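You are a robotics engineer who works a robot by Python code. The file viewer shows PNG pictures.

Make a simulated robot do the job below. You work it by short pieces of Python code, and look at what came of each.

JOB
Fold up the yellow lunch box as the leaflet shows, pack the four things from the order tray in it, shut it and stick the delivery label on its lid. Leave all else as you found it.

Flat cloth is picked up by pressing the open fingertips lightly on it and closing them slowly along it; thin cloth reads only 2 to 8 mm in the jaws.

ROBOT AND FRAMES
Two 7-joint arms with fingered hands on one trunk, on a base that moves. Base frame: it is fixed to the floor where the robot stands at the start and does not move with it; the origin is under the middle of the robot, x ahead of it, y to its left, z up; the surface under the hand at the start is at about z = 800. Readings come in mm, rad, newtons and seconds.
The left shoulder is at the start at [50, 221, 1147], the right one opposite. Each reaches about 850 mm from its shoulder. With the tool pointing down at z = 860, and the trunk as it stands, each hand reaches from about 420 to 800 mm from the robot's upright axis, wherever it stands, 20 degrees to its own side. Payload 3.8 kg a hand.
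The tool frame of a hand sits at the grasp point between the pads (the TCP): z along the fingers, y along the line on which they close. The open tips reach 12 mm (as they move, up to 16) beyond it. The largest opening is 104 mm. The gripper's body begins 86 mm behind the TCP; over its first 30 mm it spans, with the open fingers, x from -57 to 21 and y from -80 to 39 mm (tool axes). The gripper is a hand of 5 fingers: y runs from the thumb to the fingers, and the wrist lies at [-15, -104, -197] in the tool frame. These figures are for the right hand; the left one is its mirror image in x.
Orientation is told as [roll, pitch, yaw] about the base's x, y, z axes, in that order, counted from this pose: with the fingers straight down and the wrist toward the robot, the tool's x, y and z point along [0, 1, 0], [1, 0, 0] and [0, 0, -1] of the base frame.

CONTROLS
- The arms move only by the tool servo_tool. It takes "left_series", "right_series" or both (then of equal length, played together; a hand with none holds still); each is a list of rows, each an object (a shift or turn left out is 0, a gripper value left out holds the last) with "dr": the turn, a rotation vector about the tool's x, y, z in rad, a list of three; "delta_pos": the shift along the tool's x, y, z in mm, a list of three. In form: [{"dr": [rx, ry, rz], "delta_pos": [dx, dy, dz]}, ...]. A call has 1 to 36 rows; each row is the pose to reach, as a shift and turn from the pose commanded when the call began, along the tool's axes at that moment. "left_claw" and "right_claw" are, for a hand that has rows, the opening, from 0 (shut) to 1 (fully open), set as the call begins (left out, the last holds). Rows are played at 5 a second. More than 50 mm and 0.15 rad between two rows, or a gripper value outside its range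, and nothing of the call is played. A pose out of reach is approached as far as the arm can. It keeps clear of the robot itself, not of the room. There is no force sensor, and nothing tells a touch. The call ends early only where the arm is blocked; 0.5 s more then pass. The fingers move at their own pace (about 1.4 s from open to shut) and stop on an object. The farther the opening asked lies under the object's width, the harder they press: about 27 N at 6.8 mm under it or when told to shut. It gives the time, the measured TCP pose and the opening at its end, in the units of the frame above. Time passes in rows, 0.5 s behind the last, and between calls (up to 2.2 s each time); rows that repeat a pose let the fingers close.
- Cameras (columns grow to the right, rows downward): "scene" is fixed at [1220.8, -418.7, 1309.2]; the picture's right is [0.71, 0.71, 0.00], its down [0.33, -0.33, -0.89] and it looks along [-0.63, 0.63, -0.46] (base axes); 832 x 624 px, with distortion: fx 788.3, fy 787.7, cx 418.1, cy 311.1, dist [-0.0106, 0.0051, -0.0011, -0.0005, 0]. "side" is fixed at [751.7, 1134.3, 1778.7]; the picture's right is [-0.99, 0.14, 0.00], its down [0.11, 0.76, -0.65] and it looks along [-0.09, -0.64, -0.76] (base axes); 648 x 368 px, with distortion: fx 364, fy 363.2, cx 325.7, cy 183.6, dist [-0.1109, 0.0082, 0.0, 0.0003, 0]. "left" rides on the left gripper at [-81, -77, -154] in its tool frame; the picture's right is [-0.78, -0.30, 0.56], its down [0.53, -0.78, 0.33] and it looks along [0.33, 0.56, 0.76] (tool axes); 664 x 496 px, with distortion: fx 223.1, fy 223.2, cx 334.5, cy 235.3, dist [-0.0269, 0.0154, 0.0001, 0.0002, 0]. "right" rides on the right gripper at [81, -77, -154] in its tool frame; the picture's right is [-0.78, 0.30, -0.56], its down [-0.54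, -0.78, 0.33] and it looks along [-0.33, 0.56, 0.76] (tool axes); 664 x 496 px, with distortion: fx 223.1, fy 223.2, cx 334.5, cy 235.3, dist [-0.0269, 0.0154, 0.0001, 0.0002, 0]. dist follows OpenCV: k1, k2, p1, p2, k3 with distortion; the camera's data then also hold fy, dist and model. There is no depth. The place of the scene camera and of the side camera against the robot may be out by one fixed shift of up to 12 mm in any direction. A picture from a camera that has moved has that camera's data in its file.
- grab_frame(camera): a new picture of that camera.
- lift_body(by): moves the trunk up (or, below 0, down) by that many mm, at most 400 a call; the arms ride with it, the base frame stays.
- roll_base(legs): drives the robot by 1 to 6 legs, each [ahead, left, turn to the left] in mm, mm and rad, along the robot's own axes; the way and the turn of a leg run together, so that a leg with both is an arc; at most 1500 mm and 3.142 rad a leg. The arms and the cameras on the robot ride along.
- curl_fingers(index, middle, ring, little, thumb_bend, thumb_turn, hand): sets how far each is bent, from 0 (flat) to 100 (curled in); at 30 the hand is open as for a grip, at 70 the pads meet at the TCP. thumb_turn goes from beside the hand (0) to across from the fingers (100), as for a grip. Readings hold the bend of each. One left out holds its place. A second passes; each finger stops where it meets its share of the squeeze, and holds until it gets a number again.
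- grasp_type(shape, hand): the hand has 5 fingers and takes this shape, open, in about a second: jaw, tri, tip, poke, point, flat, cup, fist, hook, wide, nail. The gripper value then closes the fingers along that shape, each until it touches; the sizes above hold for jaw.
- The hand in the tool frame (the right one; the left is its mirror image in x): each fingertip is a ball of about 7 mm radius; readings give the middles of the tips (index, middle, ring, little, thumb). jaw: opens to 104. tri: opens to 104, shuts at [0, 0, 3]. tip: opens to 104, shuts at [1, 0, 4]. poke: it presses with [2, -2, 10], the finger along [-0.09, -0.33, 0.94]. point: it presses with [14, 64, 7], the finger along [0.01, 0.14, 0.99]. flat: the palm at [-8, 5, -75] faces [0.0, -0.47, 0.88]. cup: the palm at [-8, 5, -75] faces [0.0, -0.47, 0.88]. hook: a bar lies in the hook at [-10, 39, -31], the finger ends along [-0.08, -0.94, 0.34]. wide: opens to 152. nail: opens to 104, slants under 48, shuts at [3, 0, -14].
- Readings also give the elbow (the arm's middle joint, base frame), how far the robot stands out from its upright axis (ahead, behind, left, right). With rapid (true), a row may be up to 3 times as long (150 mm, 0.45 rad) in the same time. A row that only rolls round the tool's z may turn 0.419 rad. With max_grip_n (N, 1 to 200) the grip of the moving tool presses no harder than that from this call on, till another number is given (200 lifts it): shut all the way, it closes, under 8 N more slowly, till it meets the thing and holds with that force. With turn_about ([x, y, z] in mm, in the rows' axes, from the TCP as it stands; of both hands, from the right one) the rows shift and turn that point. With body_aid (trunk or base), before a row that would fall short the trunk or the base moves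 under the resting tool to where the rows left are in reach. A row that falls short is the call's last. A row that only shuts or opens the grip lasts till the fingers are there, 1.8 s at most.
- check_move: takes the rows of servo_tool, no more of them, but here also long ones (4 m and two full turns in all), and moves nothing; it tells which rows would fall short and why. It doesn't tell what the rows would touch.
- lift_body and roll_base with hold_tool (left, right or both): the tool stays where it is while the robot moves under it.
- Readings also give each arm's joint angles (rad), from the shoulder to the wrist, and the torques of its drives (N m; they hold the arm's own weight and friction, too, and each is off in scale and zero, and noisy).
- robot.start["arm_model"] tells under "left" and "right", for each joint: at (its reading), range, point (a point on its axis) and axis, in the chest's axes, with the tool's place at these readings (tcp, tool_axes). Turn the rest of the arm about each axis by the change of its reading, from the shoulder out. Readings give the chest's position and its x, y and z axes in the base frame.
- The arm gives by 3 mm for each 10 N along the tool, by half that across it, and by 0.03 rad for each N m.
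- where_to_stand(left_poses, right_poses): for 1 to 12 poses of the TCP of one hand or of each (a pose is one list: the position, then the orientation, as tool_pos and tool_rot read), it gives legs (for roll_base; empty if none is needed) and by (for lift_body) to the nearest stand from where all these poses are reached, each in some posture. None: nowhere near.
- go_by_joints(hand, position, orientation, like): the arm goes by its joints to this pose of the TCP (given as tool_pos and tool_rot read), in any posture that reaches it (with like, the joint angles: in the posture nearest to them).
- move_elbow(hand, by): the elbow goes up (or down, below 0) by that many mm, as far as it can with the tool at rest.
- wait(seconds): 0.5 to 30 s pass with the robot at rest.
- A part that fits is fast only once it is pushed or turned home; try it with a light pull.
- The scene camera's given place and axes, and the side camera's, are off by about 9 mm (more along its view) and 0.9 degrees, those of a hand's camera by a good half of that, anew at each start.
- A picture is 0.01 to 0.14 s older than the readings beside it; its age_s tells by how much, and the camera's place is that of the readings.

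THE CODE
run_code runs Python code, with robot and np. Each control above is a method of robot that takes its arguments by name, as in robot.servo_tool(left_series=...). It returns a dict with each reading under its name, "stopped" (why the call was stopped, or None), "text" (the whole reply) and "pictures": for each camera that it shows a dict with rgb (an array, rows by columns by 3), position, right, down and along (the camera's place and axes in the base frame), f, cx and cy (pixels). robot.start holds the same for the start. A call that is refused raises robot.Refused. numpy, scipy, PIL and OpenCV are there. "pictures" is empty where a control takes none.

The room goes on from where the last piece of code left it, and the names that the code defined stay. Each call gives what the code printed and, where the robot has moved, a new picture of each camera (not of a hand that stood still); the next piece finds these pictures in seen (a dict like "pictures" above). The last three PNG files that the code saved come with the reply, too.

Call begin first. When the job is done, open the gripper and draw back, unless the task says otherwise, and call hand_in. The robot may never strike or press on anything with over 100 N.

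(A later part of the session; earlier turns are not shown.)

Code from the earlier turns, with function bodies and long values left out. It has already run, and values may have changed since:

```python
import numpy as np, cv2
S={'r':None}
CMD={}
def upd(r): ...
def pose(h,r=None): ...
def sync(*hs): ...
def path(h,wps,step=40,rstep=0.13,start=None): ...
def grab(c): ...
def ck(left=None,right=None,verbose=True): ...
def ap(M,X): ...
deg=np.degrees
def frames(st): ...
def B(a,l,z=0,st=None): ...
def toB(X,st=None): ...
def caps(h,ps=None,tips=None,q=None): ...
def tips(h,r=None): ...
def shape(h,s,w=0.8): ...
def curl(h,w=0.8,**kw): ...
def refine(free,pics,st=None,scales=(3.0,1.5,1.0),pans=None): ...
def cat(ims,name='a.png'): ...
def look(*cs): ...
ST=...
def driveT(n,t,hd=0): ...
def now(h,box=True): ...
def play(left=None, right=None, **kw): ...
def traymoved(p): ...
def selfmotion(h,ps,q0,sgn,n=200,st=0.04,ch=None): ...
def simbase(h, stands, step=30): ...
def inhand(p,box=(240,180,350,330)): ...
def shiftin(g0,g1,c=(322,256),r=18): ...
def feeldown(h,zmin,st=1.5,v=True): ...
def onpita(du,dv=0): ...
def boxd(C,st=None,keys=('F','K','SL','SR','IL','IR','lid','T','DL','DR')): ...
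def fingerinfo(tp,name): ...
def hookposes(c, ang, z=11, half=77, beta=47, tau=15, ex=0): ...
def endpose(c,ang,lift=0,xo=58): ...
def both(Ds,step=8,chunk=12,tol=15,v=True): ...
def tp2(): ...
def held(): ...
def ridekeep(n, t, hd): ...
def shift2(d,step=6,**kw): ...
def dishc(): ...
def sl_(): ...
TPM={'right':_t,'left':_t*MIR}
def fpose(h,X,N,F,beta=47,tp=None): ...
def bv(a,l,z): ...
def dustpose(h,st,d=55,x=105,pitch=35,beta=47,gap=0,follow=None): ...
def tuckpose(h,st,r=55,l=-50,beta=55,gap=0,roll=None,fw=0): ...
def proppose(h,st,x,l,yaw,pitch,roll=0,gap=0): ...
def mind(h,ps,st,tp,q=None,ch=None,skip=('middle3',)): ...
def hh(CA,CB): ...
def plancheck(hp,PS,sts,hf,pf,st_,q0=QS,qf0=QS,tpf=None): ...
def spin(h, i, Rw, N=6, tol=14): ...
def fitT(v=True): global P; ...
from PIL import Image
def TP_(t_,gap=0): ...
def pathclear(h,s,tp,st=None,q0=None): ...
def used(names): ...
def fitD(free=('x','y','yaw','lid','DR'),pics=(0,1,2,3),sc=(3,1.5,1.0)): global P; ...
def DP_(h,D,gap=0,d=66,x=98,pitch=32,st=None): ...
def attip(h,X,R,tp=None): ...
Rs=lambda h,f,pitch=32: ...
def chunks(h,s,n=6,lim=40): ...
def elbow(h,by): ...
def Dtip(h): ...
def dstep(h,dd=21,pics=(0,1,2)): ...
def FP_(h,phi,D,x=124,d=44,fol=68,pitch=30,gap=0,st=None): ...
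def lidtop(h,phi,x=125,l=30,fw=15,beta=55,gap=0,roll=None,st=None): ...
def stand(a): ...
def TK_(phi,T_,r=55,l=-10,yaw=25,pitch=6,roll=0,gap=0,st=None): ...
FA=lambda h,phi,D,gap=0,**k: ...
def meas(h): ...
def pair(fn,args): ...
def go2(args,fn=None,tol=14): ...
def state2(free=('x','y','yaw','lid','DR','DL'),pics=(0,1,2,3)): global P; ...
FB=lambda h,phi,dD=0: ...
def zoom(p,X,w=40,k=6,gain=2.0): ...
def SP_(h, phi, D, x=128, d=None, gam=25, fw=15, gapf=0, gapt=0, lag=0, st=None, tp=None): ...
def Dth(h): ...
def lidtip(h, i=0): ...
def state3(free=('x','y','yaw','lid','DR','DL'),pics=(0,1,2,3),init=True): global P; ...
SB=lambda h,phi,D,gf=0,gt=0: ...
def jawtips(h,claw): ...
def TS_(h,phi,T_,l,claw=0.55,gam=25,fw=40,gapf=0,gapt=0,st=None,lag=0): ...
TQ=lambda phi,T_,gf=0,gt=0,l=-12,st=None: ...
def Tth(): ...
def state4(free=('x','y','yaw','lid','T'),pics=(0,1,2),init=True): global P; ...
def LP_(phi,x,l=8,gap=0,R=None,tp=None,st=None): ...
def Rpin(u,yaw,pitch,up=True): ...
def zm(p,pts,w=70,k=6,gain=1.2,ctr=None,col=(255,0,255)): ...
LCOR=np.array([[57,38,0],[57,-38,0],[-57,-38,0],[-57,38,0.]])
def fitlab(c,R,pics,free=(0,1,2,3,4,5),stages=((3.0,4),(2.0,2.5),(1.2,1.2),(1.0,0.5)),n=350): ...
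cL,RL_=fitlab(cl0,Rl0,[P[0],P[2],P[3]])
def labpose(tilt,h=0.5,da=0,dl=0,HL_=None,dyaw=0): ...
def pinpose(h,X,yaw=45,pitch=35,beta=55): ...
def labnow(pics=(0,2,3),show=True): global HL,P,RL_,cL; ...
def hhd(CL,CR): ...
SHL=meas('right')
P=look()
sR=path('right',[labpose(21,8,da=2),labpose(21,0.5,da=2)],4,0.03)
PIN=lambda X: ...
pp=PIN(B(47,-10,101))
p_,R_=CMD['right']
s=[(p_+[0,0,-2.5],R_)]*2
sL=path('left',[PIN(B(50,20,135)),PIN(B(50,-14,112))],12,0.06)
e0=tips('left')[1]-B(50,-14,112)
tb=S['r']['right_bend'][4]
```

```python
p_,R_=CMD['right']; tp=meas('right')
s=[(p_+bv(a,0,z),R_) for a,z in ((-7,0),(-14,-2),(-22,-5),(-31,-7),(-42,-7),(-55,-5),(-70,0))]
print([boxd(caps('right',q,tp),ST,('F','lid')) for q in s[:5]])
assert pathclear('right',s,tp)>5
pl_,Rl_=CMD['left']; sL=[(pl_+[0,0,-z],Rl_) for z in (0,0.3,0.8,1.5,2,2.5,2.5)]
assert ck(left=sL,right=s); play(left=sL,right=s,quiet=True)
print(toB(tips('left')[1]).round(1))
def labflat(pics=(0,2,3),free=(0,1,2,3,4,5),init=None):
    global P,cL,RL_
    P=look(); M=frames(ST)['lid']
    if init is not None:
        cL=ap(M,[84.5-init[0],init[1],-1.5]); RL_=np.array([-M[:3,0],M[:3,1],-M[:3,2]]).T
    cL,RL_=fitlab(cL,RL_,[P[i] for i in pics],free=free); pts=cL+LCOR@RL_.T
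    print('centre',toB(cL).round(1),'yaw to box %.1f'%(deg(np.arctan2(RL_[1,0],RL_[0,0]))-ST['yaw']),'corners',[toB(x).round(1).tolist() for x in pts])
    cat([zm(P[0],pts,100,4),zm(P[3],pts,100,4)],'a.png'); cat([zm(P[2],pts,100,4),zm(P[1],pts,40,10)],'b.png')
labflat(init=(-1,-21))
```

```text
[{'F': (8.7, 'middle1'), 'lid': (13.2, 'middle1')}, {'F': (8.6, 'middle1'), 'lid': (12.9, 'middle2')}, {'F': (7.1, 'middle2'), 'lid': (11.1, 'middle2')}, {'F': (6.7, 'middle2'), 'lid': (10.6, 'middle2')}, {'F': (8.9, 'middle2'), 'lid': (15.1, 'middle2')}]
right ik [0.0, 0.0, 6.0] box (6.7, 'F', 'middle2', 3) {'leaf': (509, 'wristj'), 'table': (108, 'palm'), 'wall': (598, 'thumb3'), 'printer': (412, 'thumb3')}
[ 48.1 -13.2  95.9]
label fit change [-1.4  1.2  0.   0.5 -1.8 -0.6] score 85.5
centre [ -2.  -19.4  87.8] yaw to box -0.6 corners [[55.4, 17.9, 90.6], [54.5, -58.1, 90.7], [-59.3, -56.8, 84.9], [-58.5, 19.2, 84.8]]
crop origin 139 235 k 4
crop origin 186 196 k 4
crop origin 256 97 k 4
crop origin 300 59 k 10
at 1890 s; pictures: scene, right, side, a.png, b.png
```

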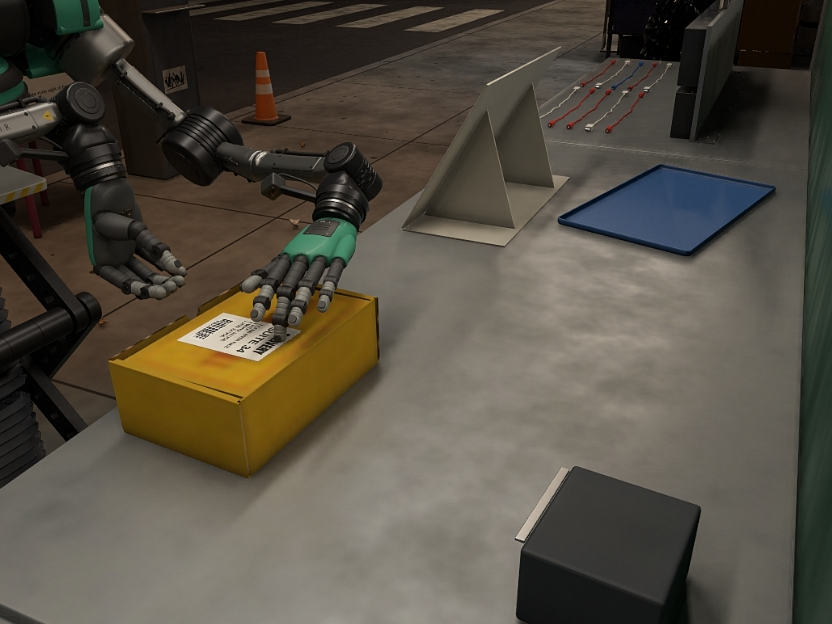

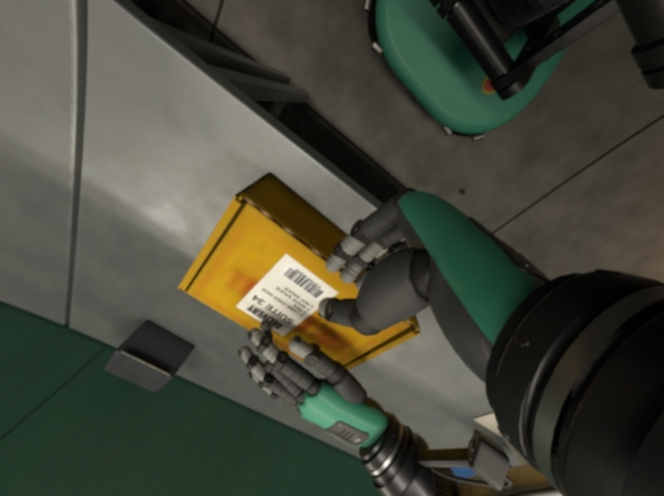

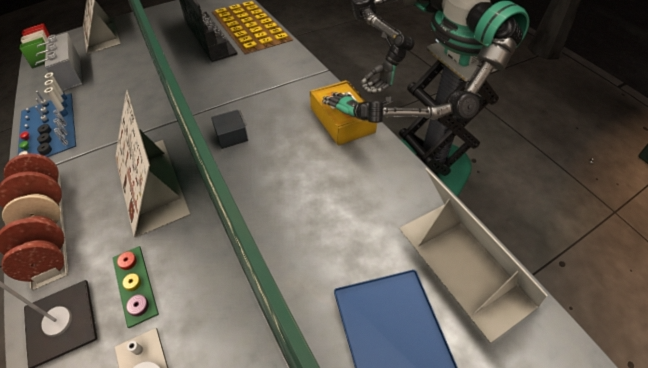

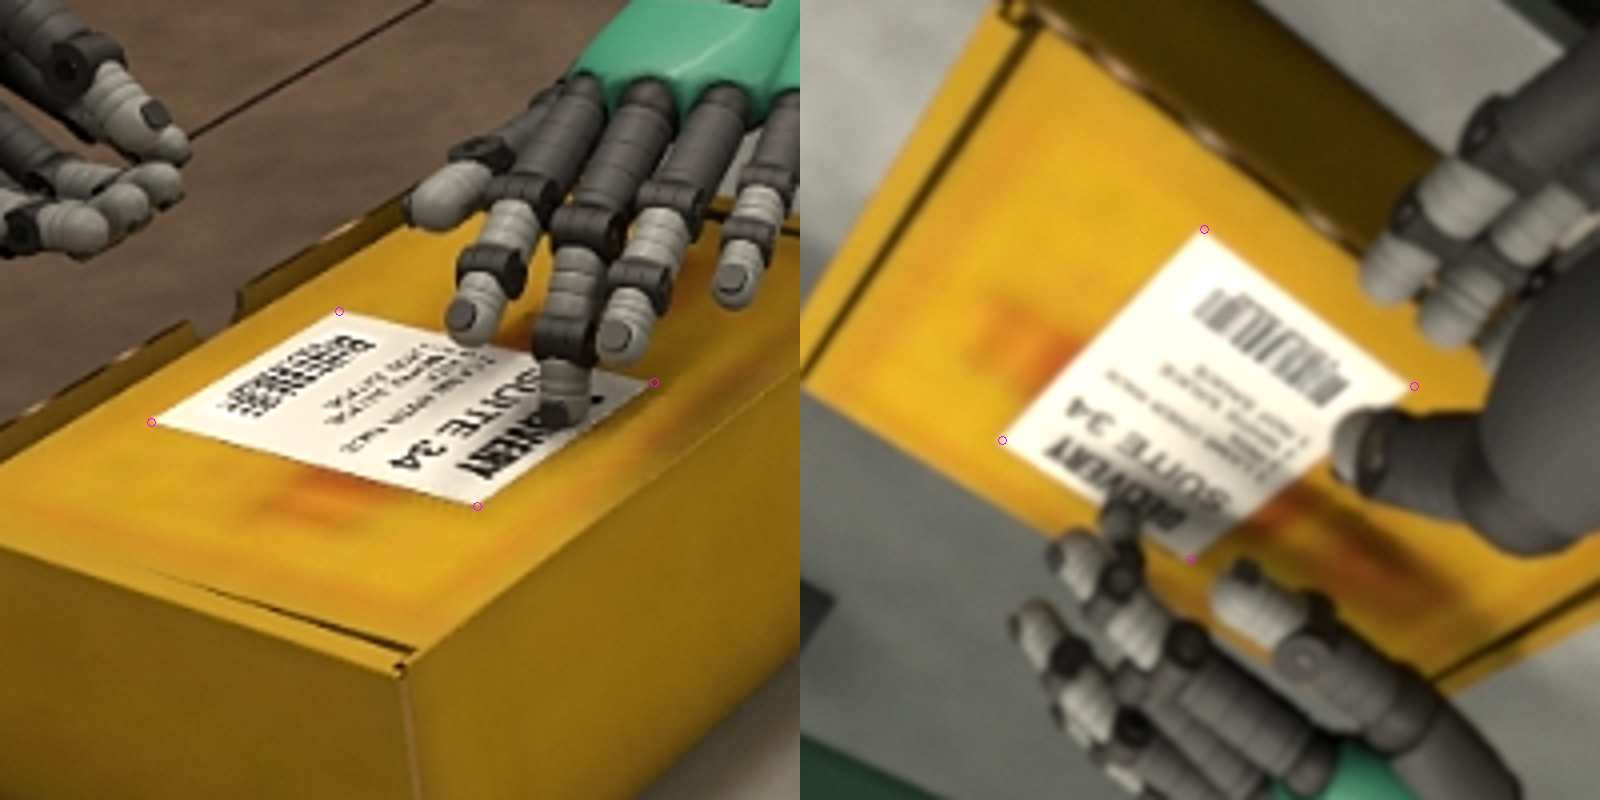

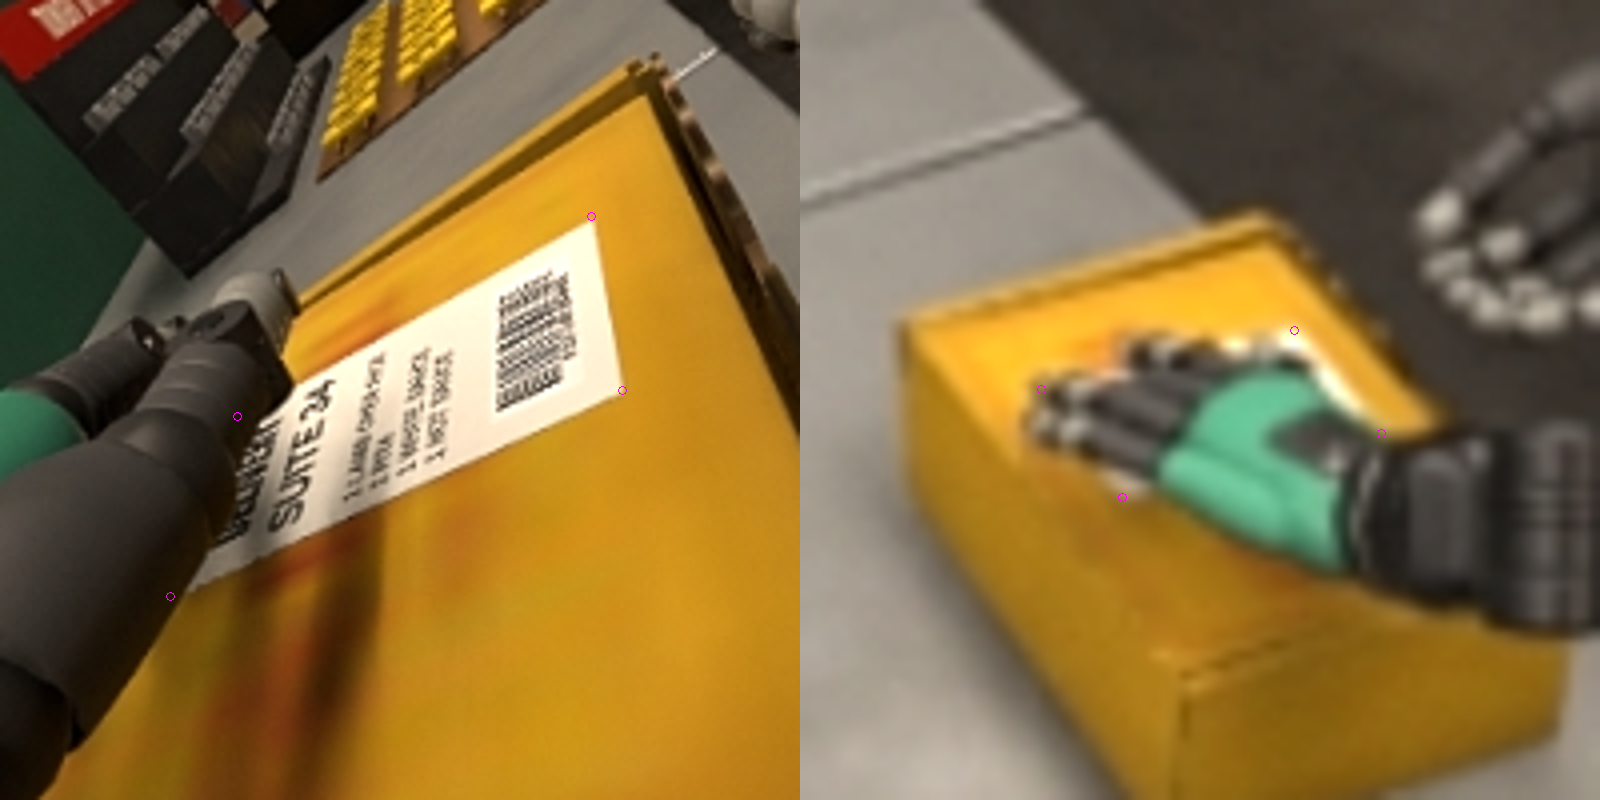

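```python
sync('right'); p_,R_=CMD['right']; s=path('right',[(p_+bv(-10,-30,40),R_),(p_+bv(0,-120,110),R_)],20,0.05)
assert pathclear('right',s,meas('right'))>15 and ck(right=s); play(right=s,quiet=True)
pl_,Rl_=CMD['left']; play(left=[(pl_+[0,0,6],Rl_),(pl_+[0,0,14],Rl_),(pl_+[0,0,20],Rl_)],quiet=True)
def lidz(a): return float(np.interp(a,[-59,57],[85.3,88.8]))
def press(a,l,goal=4.5,maxd=13,v=True):
    TPM['left']=meas('left'); z0=lidz(a)+7.5
    s=path('left',[PIN(B(a,l,z0+14)),PIN(B(a,l,z0+4))],10,0.06); assert ck(left=s); play(left=s,quiet=True)
    e0=(pose('left')[0]-CMD['left'][0])[2]; tq0=np.array(S['r']['left_joint torques']); out=[]
    for d in np.arange(1,maxd+.1,2):
        play(left=[PIN(B(a,l,z0-d))]*2,quiet=True,tol=15)
        e=(pose('left')[0]-CMD['left'][0])[2]-e0; out.append((float(d),round(float(toB(tips('left')[1])[2]),1),round(float(e),1)))
        if e>goal: break
    upd(robot.wait(seconds=1.0))
    if v: print((a,l),out,'finger give',(meas('left')[1]-TPM['left'][1]).round(1),'dtorque',(np.array(S['r']['left_joint torques'])-tq0).round(1))
    play(left=[PIN(B(a,l,z0-d+3)),PIN(B(a,l,z0+2)),PIN(B(a,l,z0+9)),PIN(B(a,l,z0+16))],quiet=True)
press(-2,-19)
labflat(free=(0,1,5))
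```

```text
right ik [0.01, 0.0, 8.0] box (42.8, 'F', 'index3', 0) {'leaf': (525, 'little3'), 'table': (141, 'palm'), 'wall': (664, 'thumb3'), 'printer': (478, 'thumb3')}
(-2, -19) [(1.0, 95.2, 1.0), (3.0, 93.9, 1.5), (5.0, 93.3, 1.8), (7.0, 92.3, 2.3), (9.0, 92.5, 1.2), (11.0, 93.2, 7.2)] finger give [0.2 2.7 1. ] dtorque [-5.   1.8 -2.9 -2.1 -1.4 -0.6  0. ]
label fit change [1.6 0.5 0.  0.  0.  0.2] score 62.9
centre [ -0.3 -19.4  87.8] yaw to box -0.4 corners [[56.9, 18.1, 90.6], [56.4, -57.9, 90.7], [-57.5, -57.0, 84.9], [-56.9, 19.0, 84.8]]
crop origin 141 236 k 4
crop origin 259 188 k 4
crop origin 224 137 k 4
crop origin 300 59 k 10
at 1902 s; pictures: scene, right, left, side, a.png, b.png
```

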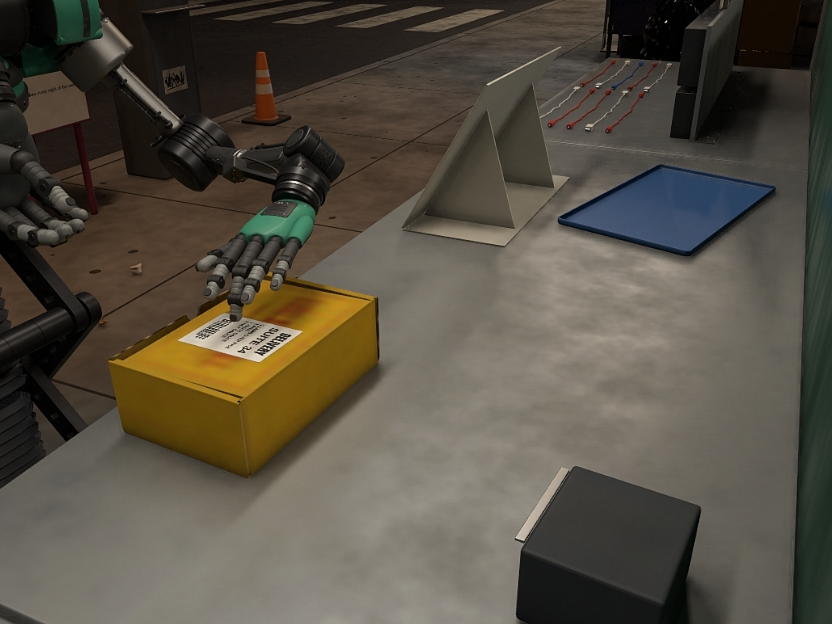

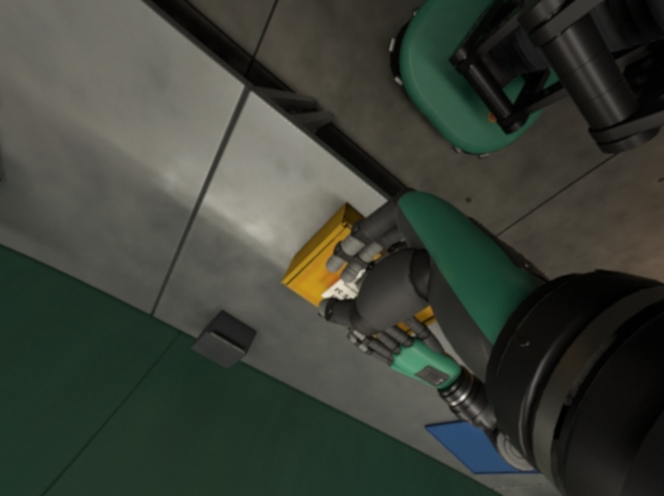

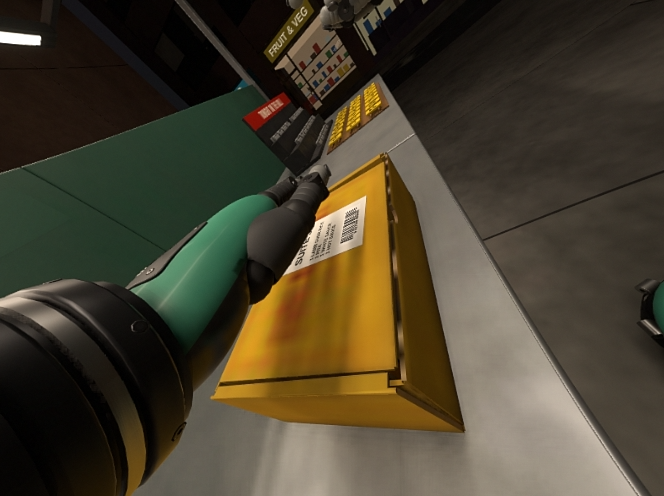

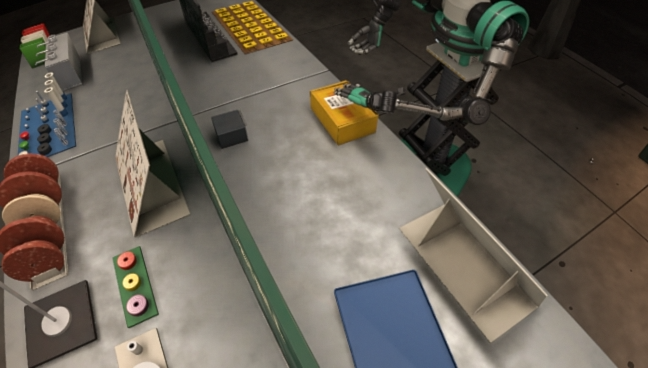

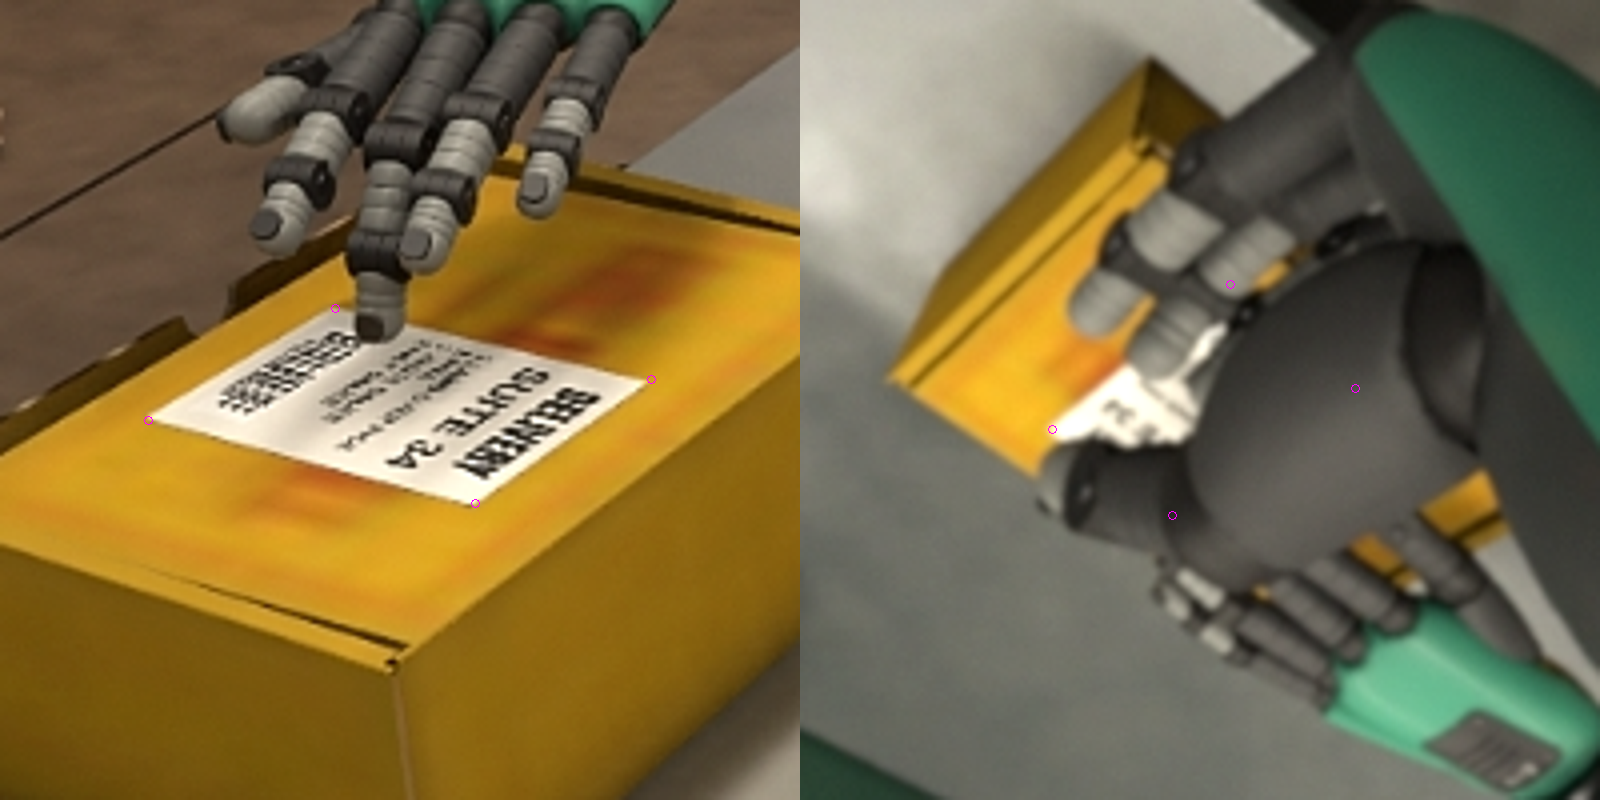

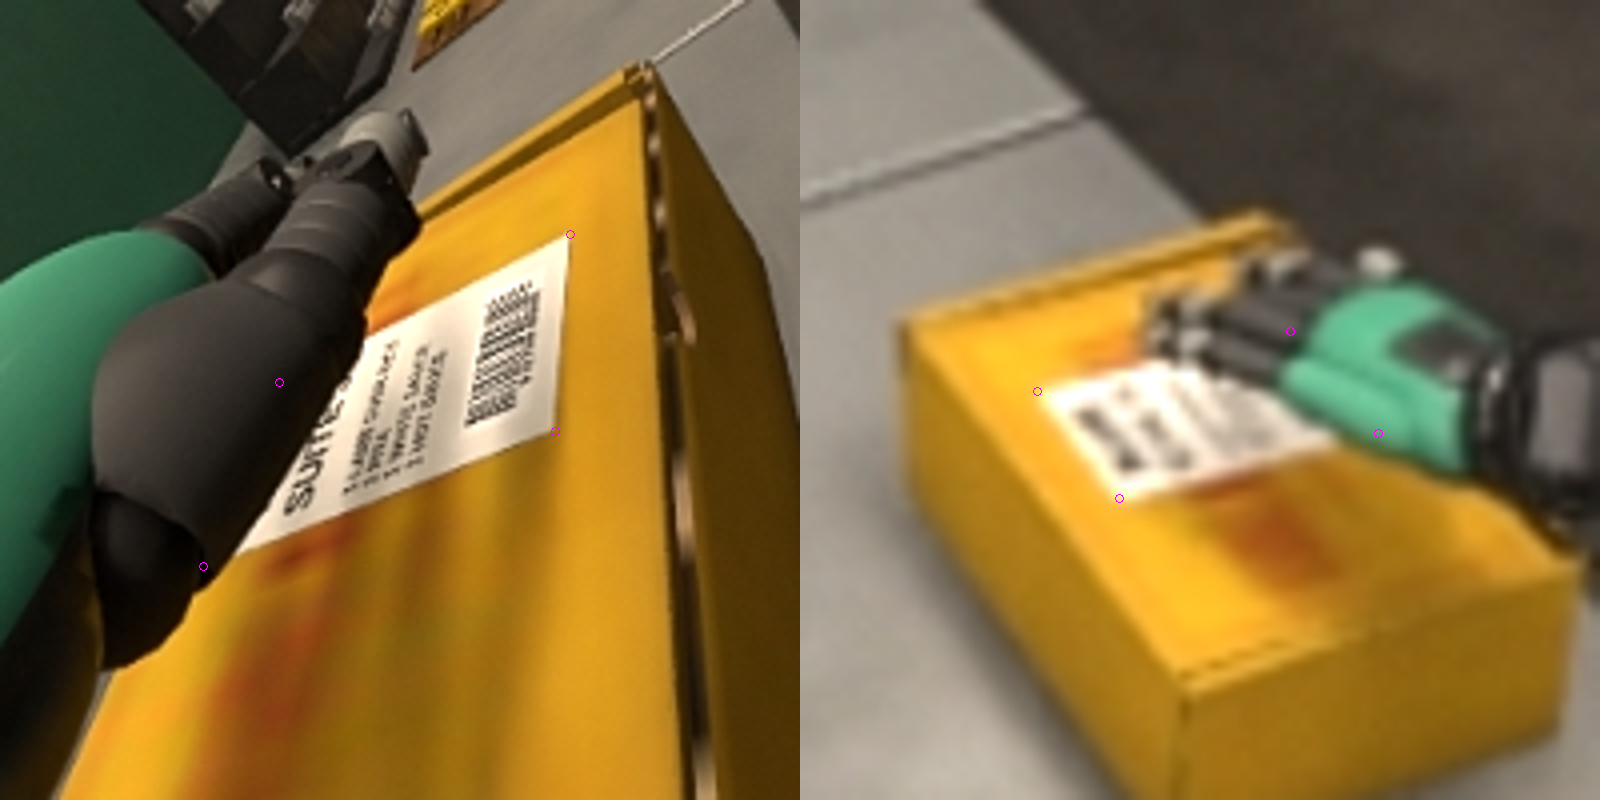

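```python
for a,l in ((42,6),(42,-19),(42,-44),(0,-44),(-43,-44),(-43,-19),(-43,6),(0,6)):
    press(a,l,goal=4.0,maxd=11)
s=path('left',[PIN(B(0,70,150))],15,0.06); assert ck(left=s); play(left=s,quiet=True)
P=look(); refine(['x','y','yaw','lid'],P,scales=(3,1.5,1.0))
labflat(free=(0,1,5))
```

```text
(42, 6) [(1.0, 94.8, -1.0), (3.0, 94.4, 0.6), (5.0, 95.1, 1.2), (7.0, 95.8, 3.0), (9.0, 96.0, 4.8)] finger give [-0.6  1.8  1.9] dtorque [-3.8 -0.1 -2.1 -2.1 -1.2 -0.6 -0.1]
(42, -19) [(1.0, 96.4, -0.1), (3.0, 95.9, 1.6), (5.0, 95.7, 3.5), (7.0, 94.4, 2.5), (9.0, 95.7, 3.6), (11.0, 94.1, 3.5)] finger give [-0.5  0.7  0.6] dtorque [-4.8  0.4 -2.8 -2.5 -1.7 -0.6  0. ]
(42, -44) [(1.0, 95.5, -1.7), (3.0, 96.8, 0.0), (5.0, 95.5, 1.8), (7.0, 93.5, 0.9), (9.0, 93.6, 2.0), (11.0, 93.9, 5.1)] finger give [-0.3  1.5  0.1] dtorque [-4.1  0.8 -2.5 -1.8 -1.2 -0.6 -0. ]
(0, -44) [(1.0, 98.7, 0.7), (3.0, 96.7, 0.7), (5.0, 93.7, 1.1), (7.0, 94.1, 2.0), (9.0, 94.3, 2.8), (11.0, 93.9, 5.0)] finger give [0.8 2.1 0. ] dtorque [-5.1  0.9 -2.8 -2.3 -1.3 -0.9 -0. ]
(-43, -44) [(1.0, 94.7, -0.1), (3.0, 93.0, 0.2), (5.0, 92.1, -0.6), (7.0, 90.1, 0.9), (9.0, 91.4, 3.6), (11.0, 90.6, 2.1)] finger give [-0.4  2.8 -2.7] dtorque [-1.4  1.5 -1.3 -1.7 -0.7 -0.5 -0. ]
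(-43, -19) [(1.0, 95.5, 1.1), (3.0, 93.0, 0.6), (5.0, 93.1, 1.1), (7.0, 91.7, 0.9), (9.0, 91.3, 2.2), (11.0, 89.4, 4.0)] finger give [ 0.4  0.9 -0.1] dtorque [-3.6  1.8 -0.7 -2.2 -1.2 -1.   0. ]
(-43, 6) [(1.0, 96.9, 0.4), (3.0, 94.1, -0.4), (5.0, 91.2, -0.3), (7.0, 91.0, 1.5), (9.0, 91.2, 0.0), (11.0, 90.6, 2.7)] finger give [-0.6  1.8  0.9] dtorque [-4.9  1.4 -1.8 -2.6 -1.3 -0.9 -0.1]
(0, 6) [(1.0, 98.9, 0.9), (3.0, 96.5, 0.5), (5.0, 95.8, 1.1), (7.0, 93.7, 0.9), (9.0, 93.6, 1.8), (11.0, 94.0, 2.9)] finger give [ 0.2  1.1 -0.4] dtorque [-3.7  1.  -2.5 -2.5 -1.4 -0.8  0. ]
fit {'x': 529.5, 'y': 0.6, 'yaw': 17.2, 'lid': 91} score 662
label fit change [-0.4 -0.5  0.   0.   0.   0.1] score 78.8
centre [ -0.7 -19.4  87.8] yaw to box -0.5 corners [[56.5, 18.1, 90.6], [55.8, -57.9, 90.7], [-58.0, -56.8, 84.9], [-57.3, 19.2, 84.8]]
crop origin 140 236 k 4
crop origin 259 188 k 4
crop origin 253 112 k 4
crop origin 300 59 k 10
at 1969 s; pictures: scene, left, side, a.png, b.png
```

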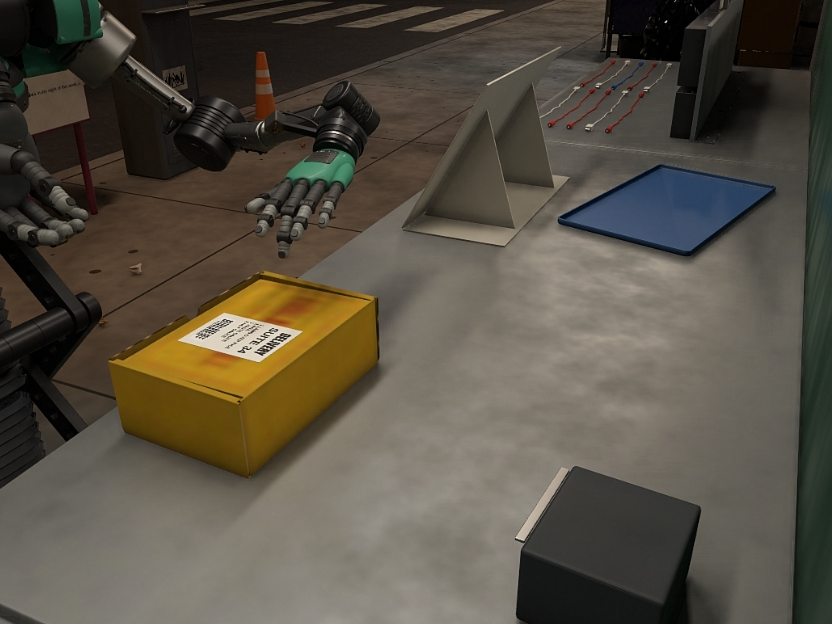

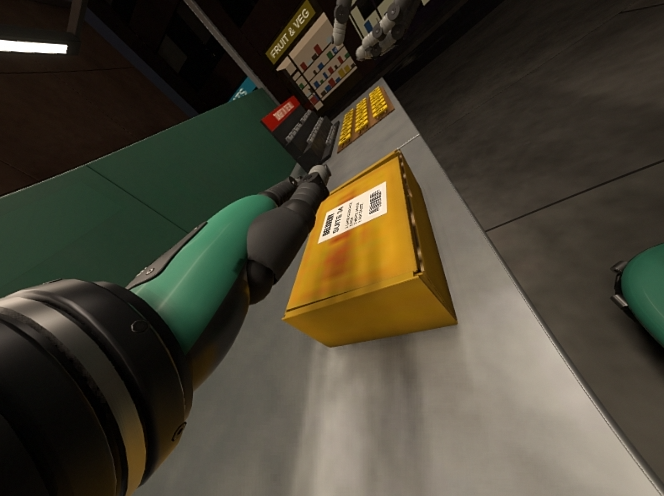

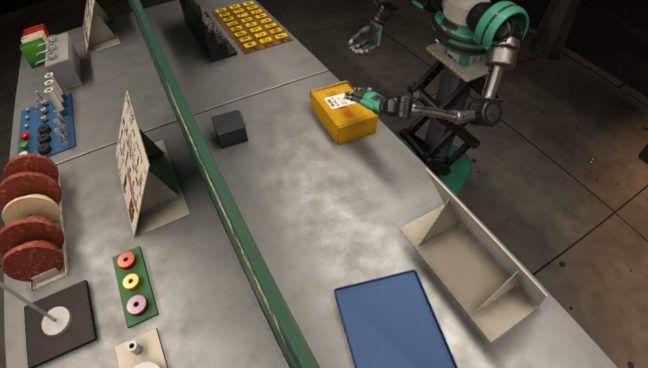

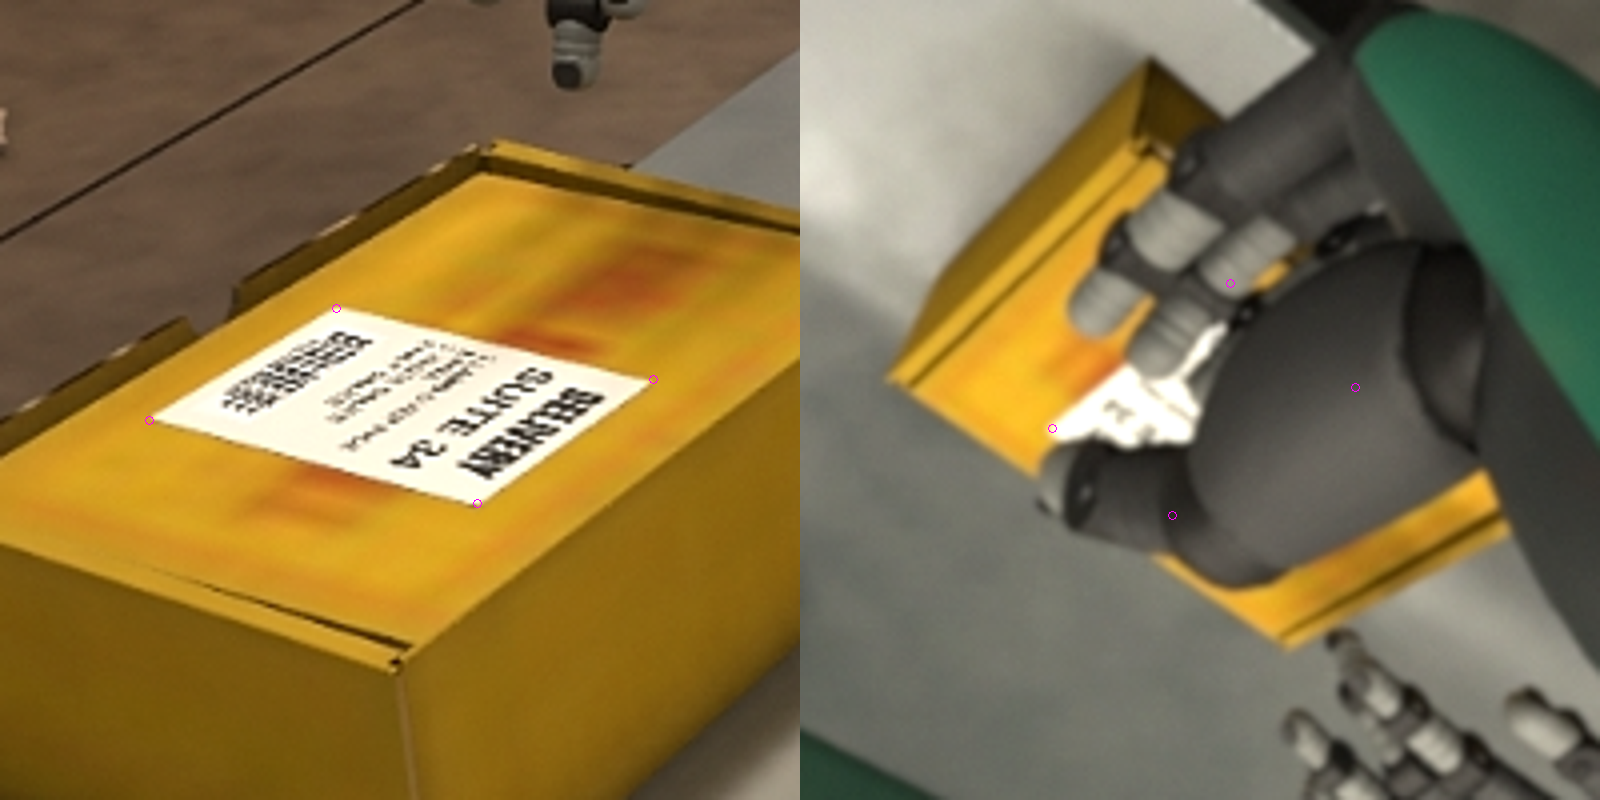

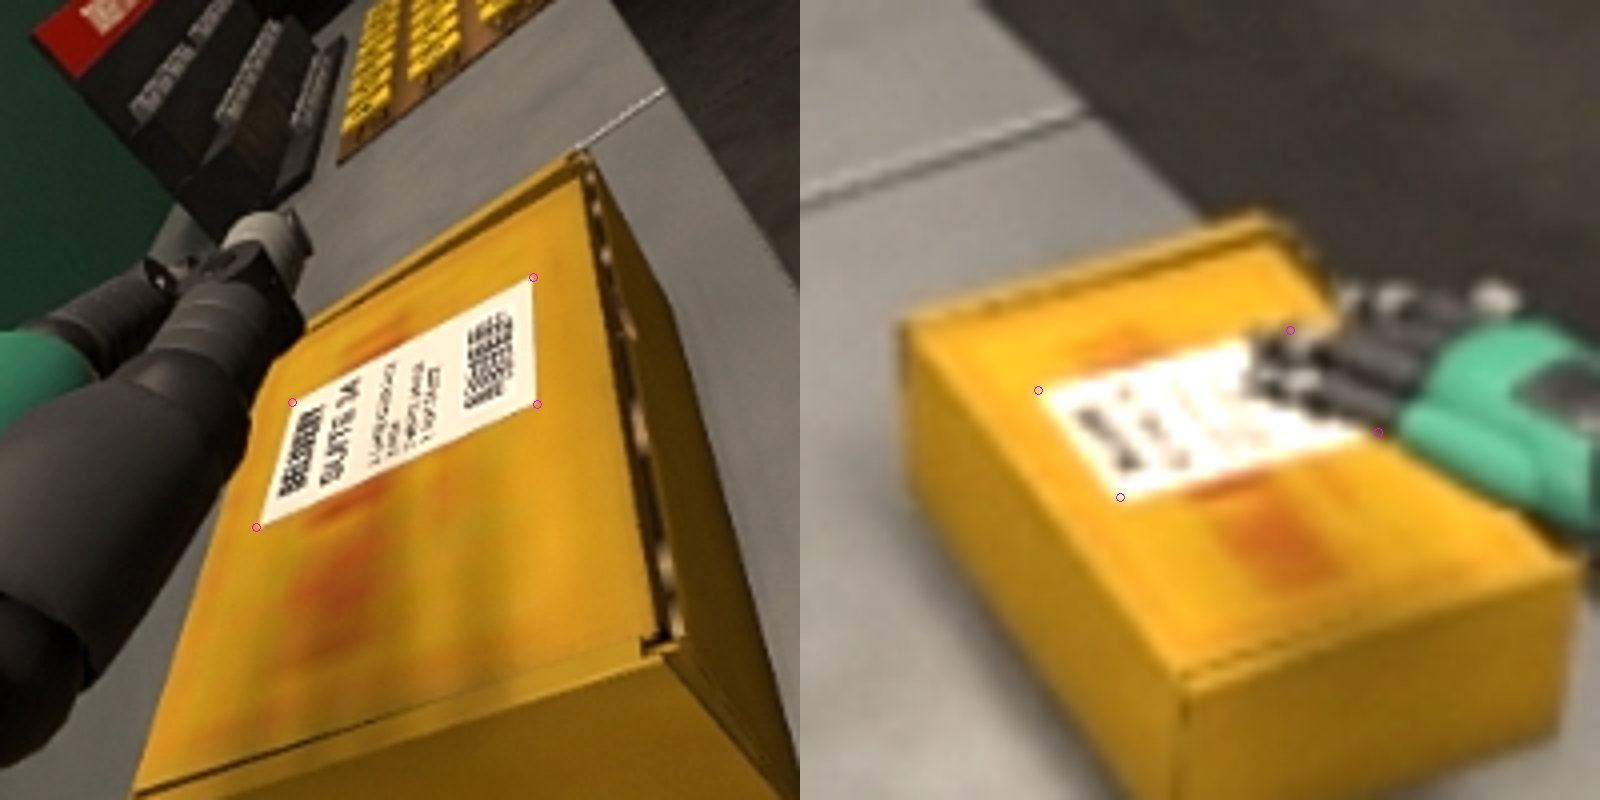

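```python
P0=grab('scene'); c0=cL.copy(); y0=np.arctan2(RL_[1,0],RL_[0,0])
TPM['left']=meas('left'); z0=lidz(40)+7.5
s=path('left',[PIN(B(40,-25,z0+18)),PIN(B(40,-25,z0+3)),PIN(B(40,-25,z0-5))],8,0.06); assert ck(left=s); play(left=s,quiet=True,tol=15)
t0_=toB(tips('left')[1])
s=[PIN(B(40,-25+d,z0-5)) for d in (3,6,9,12,15,15)]; play(left=s,quiet=True,tol=15)
t1_=toB(tips('left')[1]); print(t0_.round(1),t1_.round(1),(pose('left')[0]-CMD['left'][0]).round(1))
s=path('left',[PIN(B(40,-11,z0+3)),PIN(B(40,-11,z0+20)),PIN(B(0,70,150))],10,0.06); assert ck(left=s); play(left=s,quiet=True)
P=look(); refine(['x','y','yaw'],P,scales=(1.5,1.0))
labflat(free=(0,1,5))
def shiftof(A,Bq,box):
    g=lambda p: cv2.cvtColor(p['rgb'],cv2.COLOR_RGB2GRAY)[box[1]:box[3],box[0]:box[2]].astype(np.float32)
    return np.round(cv2.phaseCorrelate(g(A),g(Bq))[0],2)
print('label px shift',shiftof(P0,P[0],(195,312,295,366)),'box corner px shift',shiftof(P0,P[0],(200,385,300,485)))
```

```text
[ 38.8 -27.1  95.7] [ 39.  -12.9  94.9] [-1.6 -3.4  5.3]
fit {'x': 529.0, 'y': 0.6, 'yaw': 17.6} score 653
label fit change [-0.1  0.2  0.   0.   0.   0.2] score 79.1
centre [ -0.4 -19.3  87.8] yaw to box -0.8 corners [[57.1, 17.9, 90.6], [56.0, -58.1, 90.7], [-57.9, -56.5, 84.9], [-56.8, 19.5, 84.8]]
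crop origin 140 236 k 4
crop origin 259 188 k 4
crop origin 252 111 k 4
crop origin 300 59 k 10
label px shift [-0. -0.] box corner px shift [-0.1  0. ]
at 1977 s; pictures: scene, side, a.png, b.png
```

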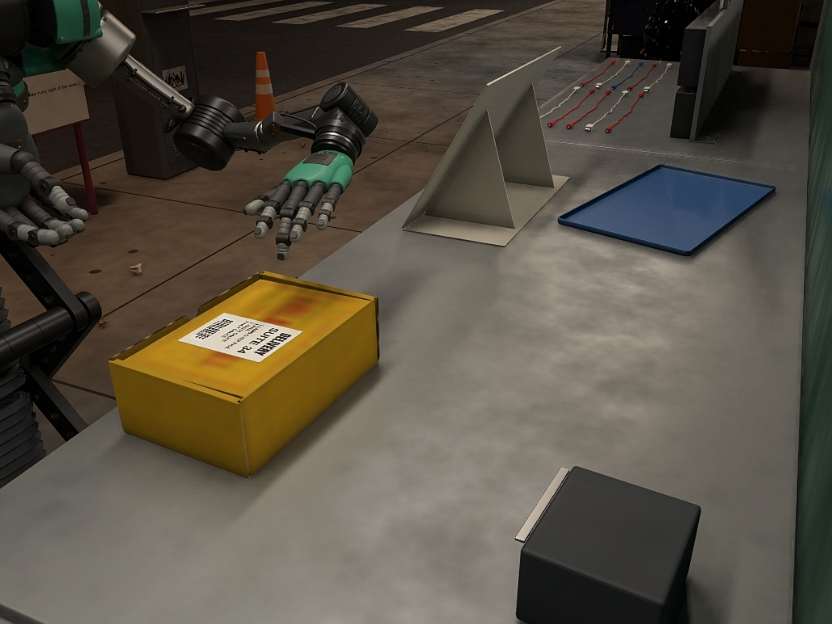

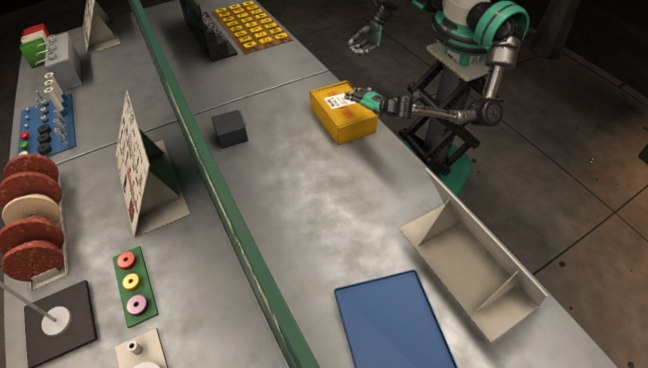

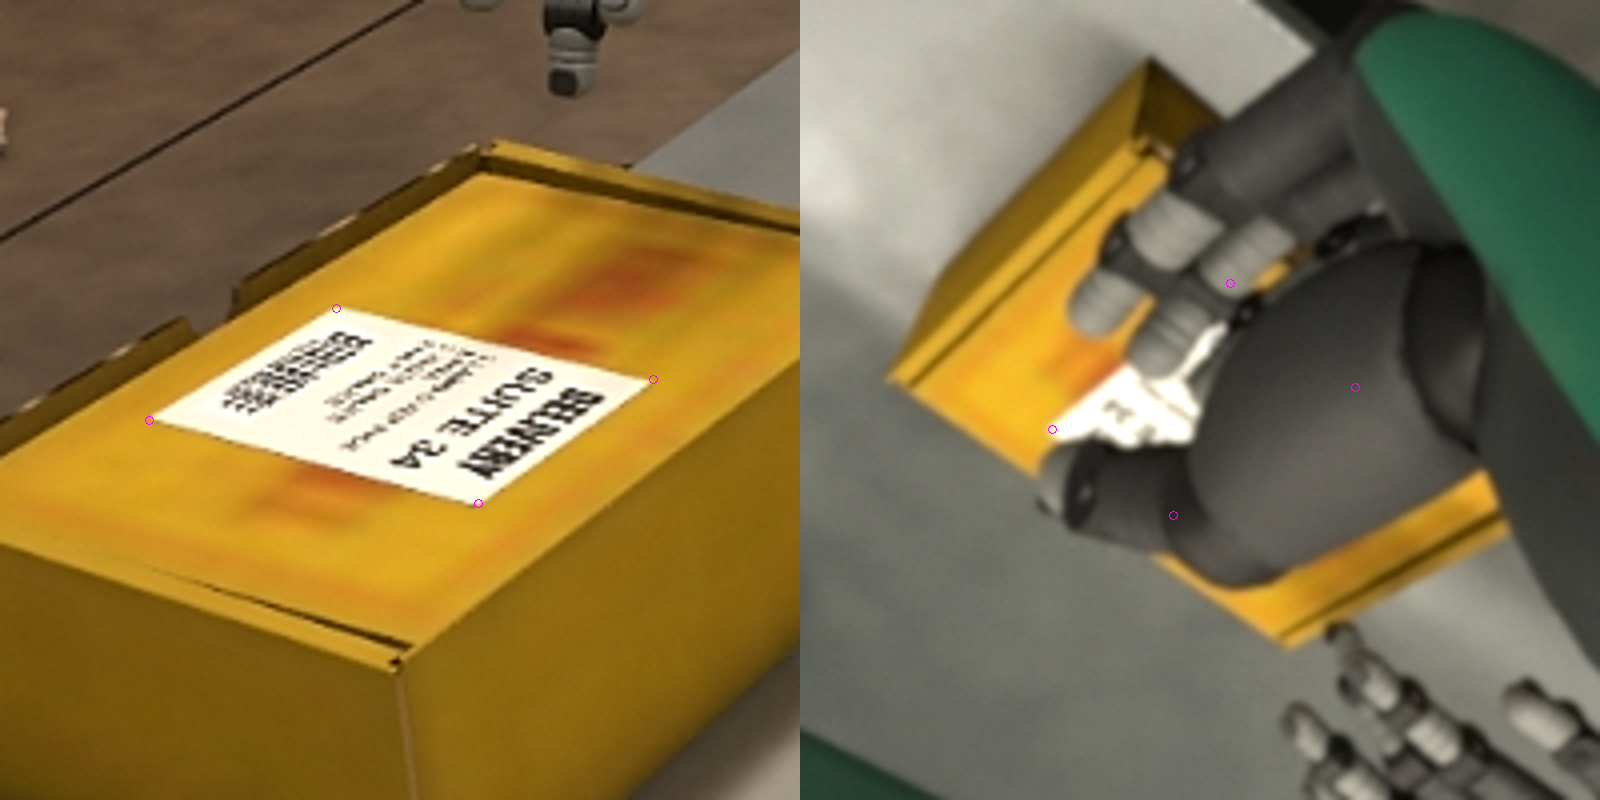

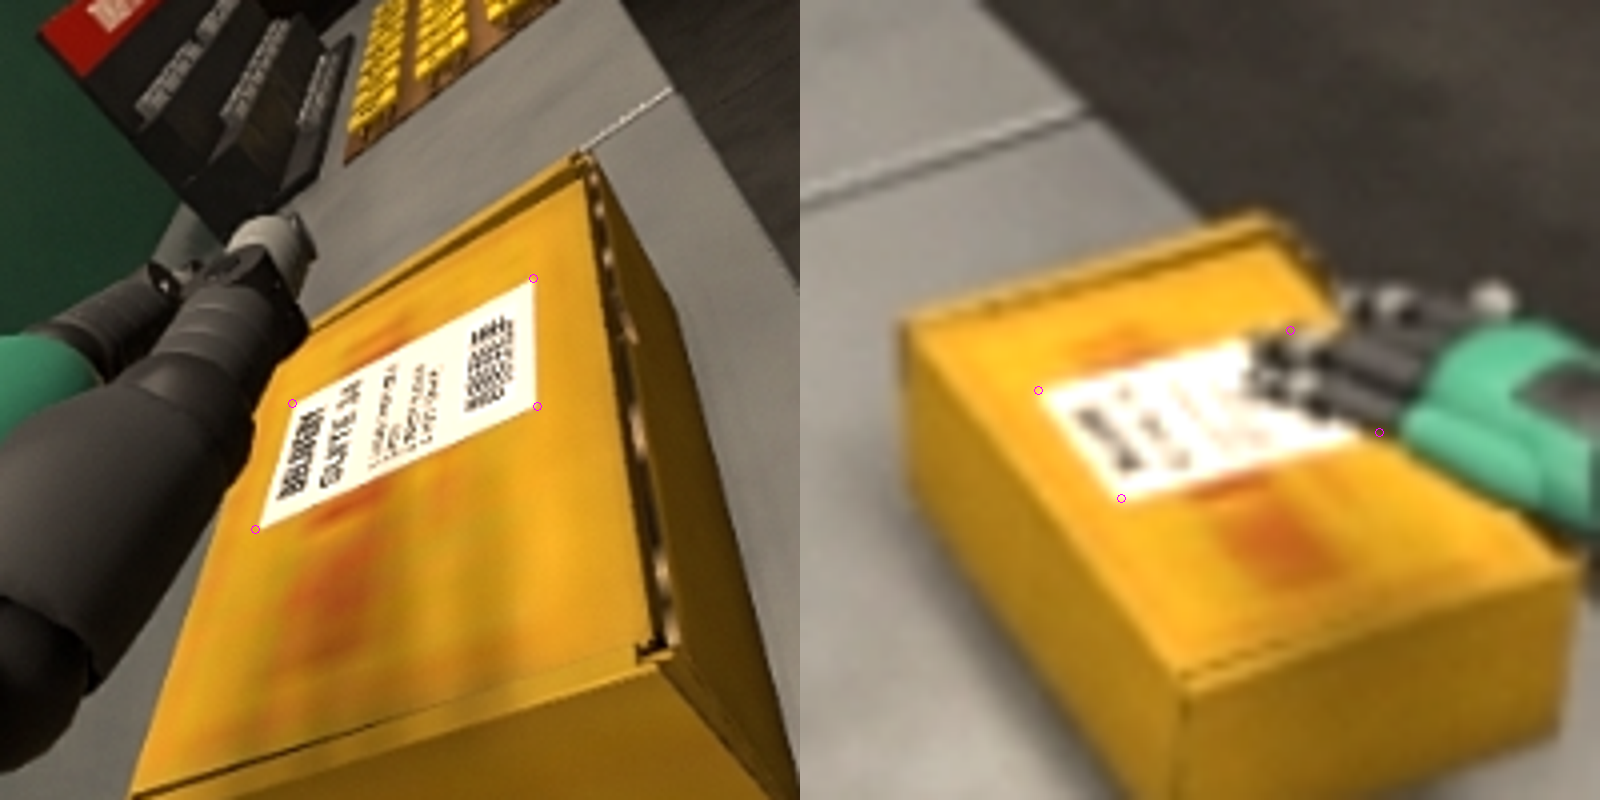

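```python
sync()
p_,R_=CMD['left']; s=path('left',[(p_+bv(-20,10,110),R_)],25,0.06); assert ck(left=s); play(left=s,quiet=True)
n_,t_=stand(-800)
cl=[simbase(h,[(n_,t_)]) for h in ('left','right')]; print(cl)
assert all(v[0]>50 for c in cl for v in c.values())
driveT(n_,t_,ST['yaw']-21.2); sync()
shape('left','jaw'); shape('right','jaw')
play(left=[CMD['left']]*2,right=[CMD['right']]*2,lc=1.0,rc=1.0,quiet=True,max_grip_n=200)
upd(robot.wait(seconds=10))
print(S['r']['left_finger_gap'],S['r']['right_finger_gap']); now('left'); now('right')
P=look(); refine(['x','y','yaw','lid'],P,scales=(1.5,1.0))
st_=robot.start['pictures']
Image.fromarray(np.hstack([st_['scene']['rgb'],P[0]['rgb']])).save('a.png')
Image.fromarray(np.hstack([st_['side']['rgb'],P[1]['rgb']])).save('b.png')
for nm,bx in (('printer',(510,540,710,624)),('tray',(550,155,790,262)),('leaflet',(400,40,575,250))): print(nm,shiftof(st_['scene'],P[0],bx))
zoom(P[0],B(0,0,60),150,3,1.15).save('c.png')
```

```text
[{'leaf': (237, 'wristj'), 'table': (244, 'elbow'), 'wall': (576, 'little3'), 'printer': (472, 'little3'), 'box': (167, 'middle3')}, {'leaf': (652, 'little3'), 'table': (246, 'palm'), 'wall': (704, 'thumb3'), 'printer': (538, 'thumb3'), 'box': (141, 'middle2')}]
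base [-231.4, -239.6, 0.306]
(array([-302.4, -139.7]), np.float64(-3.6674914689968077)) None
94.8 97.2
left T [ 218.   -35.8 1033.1] elbow [ -74.6  230.7 1012.9] {'leaf': (369, 'wristj'), 'table': (325, 'palm'), 'wall': (792, 'little3'), 'printer': (656, 'little3'), 'box': (225, 'ring3')}
right T [ 138.8 -308.9 1033.9] elbow [ -83.8 -584.1 1162.2] {'leaf': (715, 'little3'), 'table': (372, 'palm'), 'wall': (895, 'thumb3'), 'printer': (728, 'thumb3'), 'box': (288, 'middle3')}
fit {'x': 529.5, 'y': 0.1, 'yaw': 17.2, 'lid': 90.6} score 600
printer [ 0.  -0.1]
tray [0.  0.2]
leaflet [-0.3 -0.1]
at 1997 s; pictures: scene, right, left, side, a.png, b.png, c.png
```

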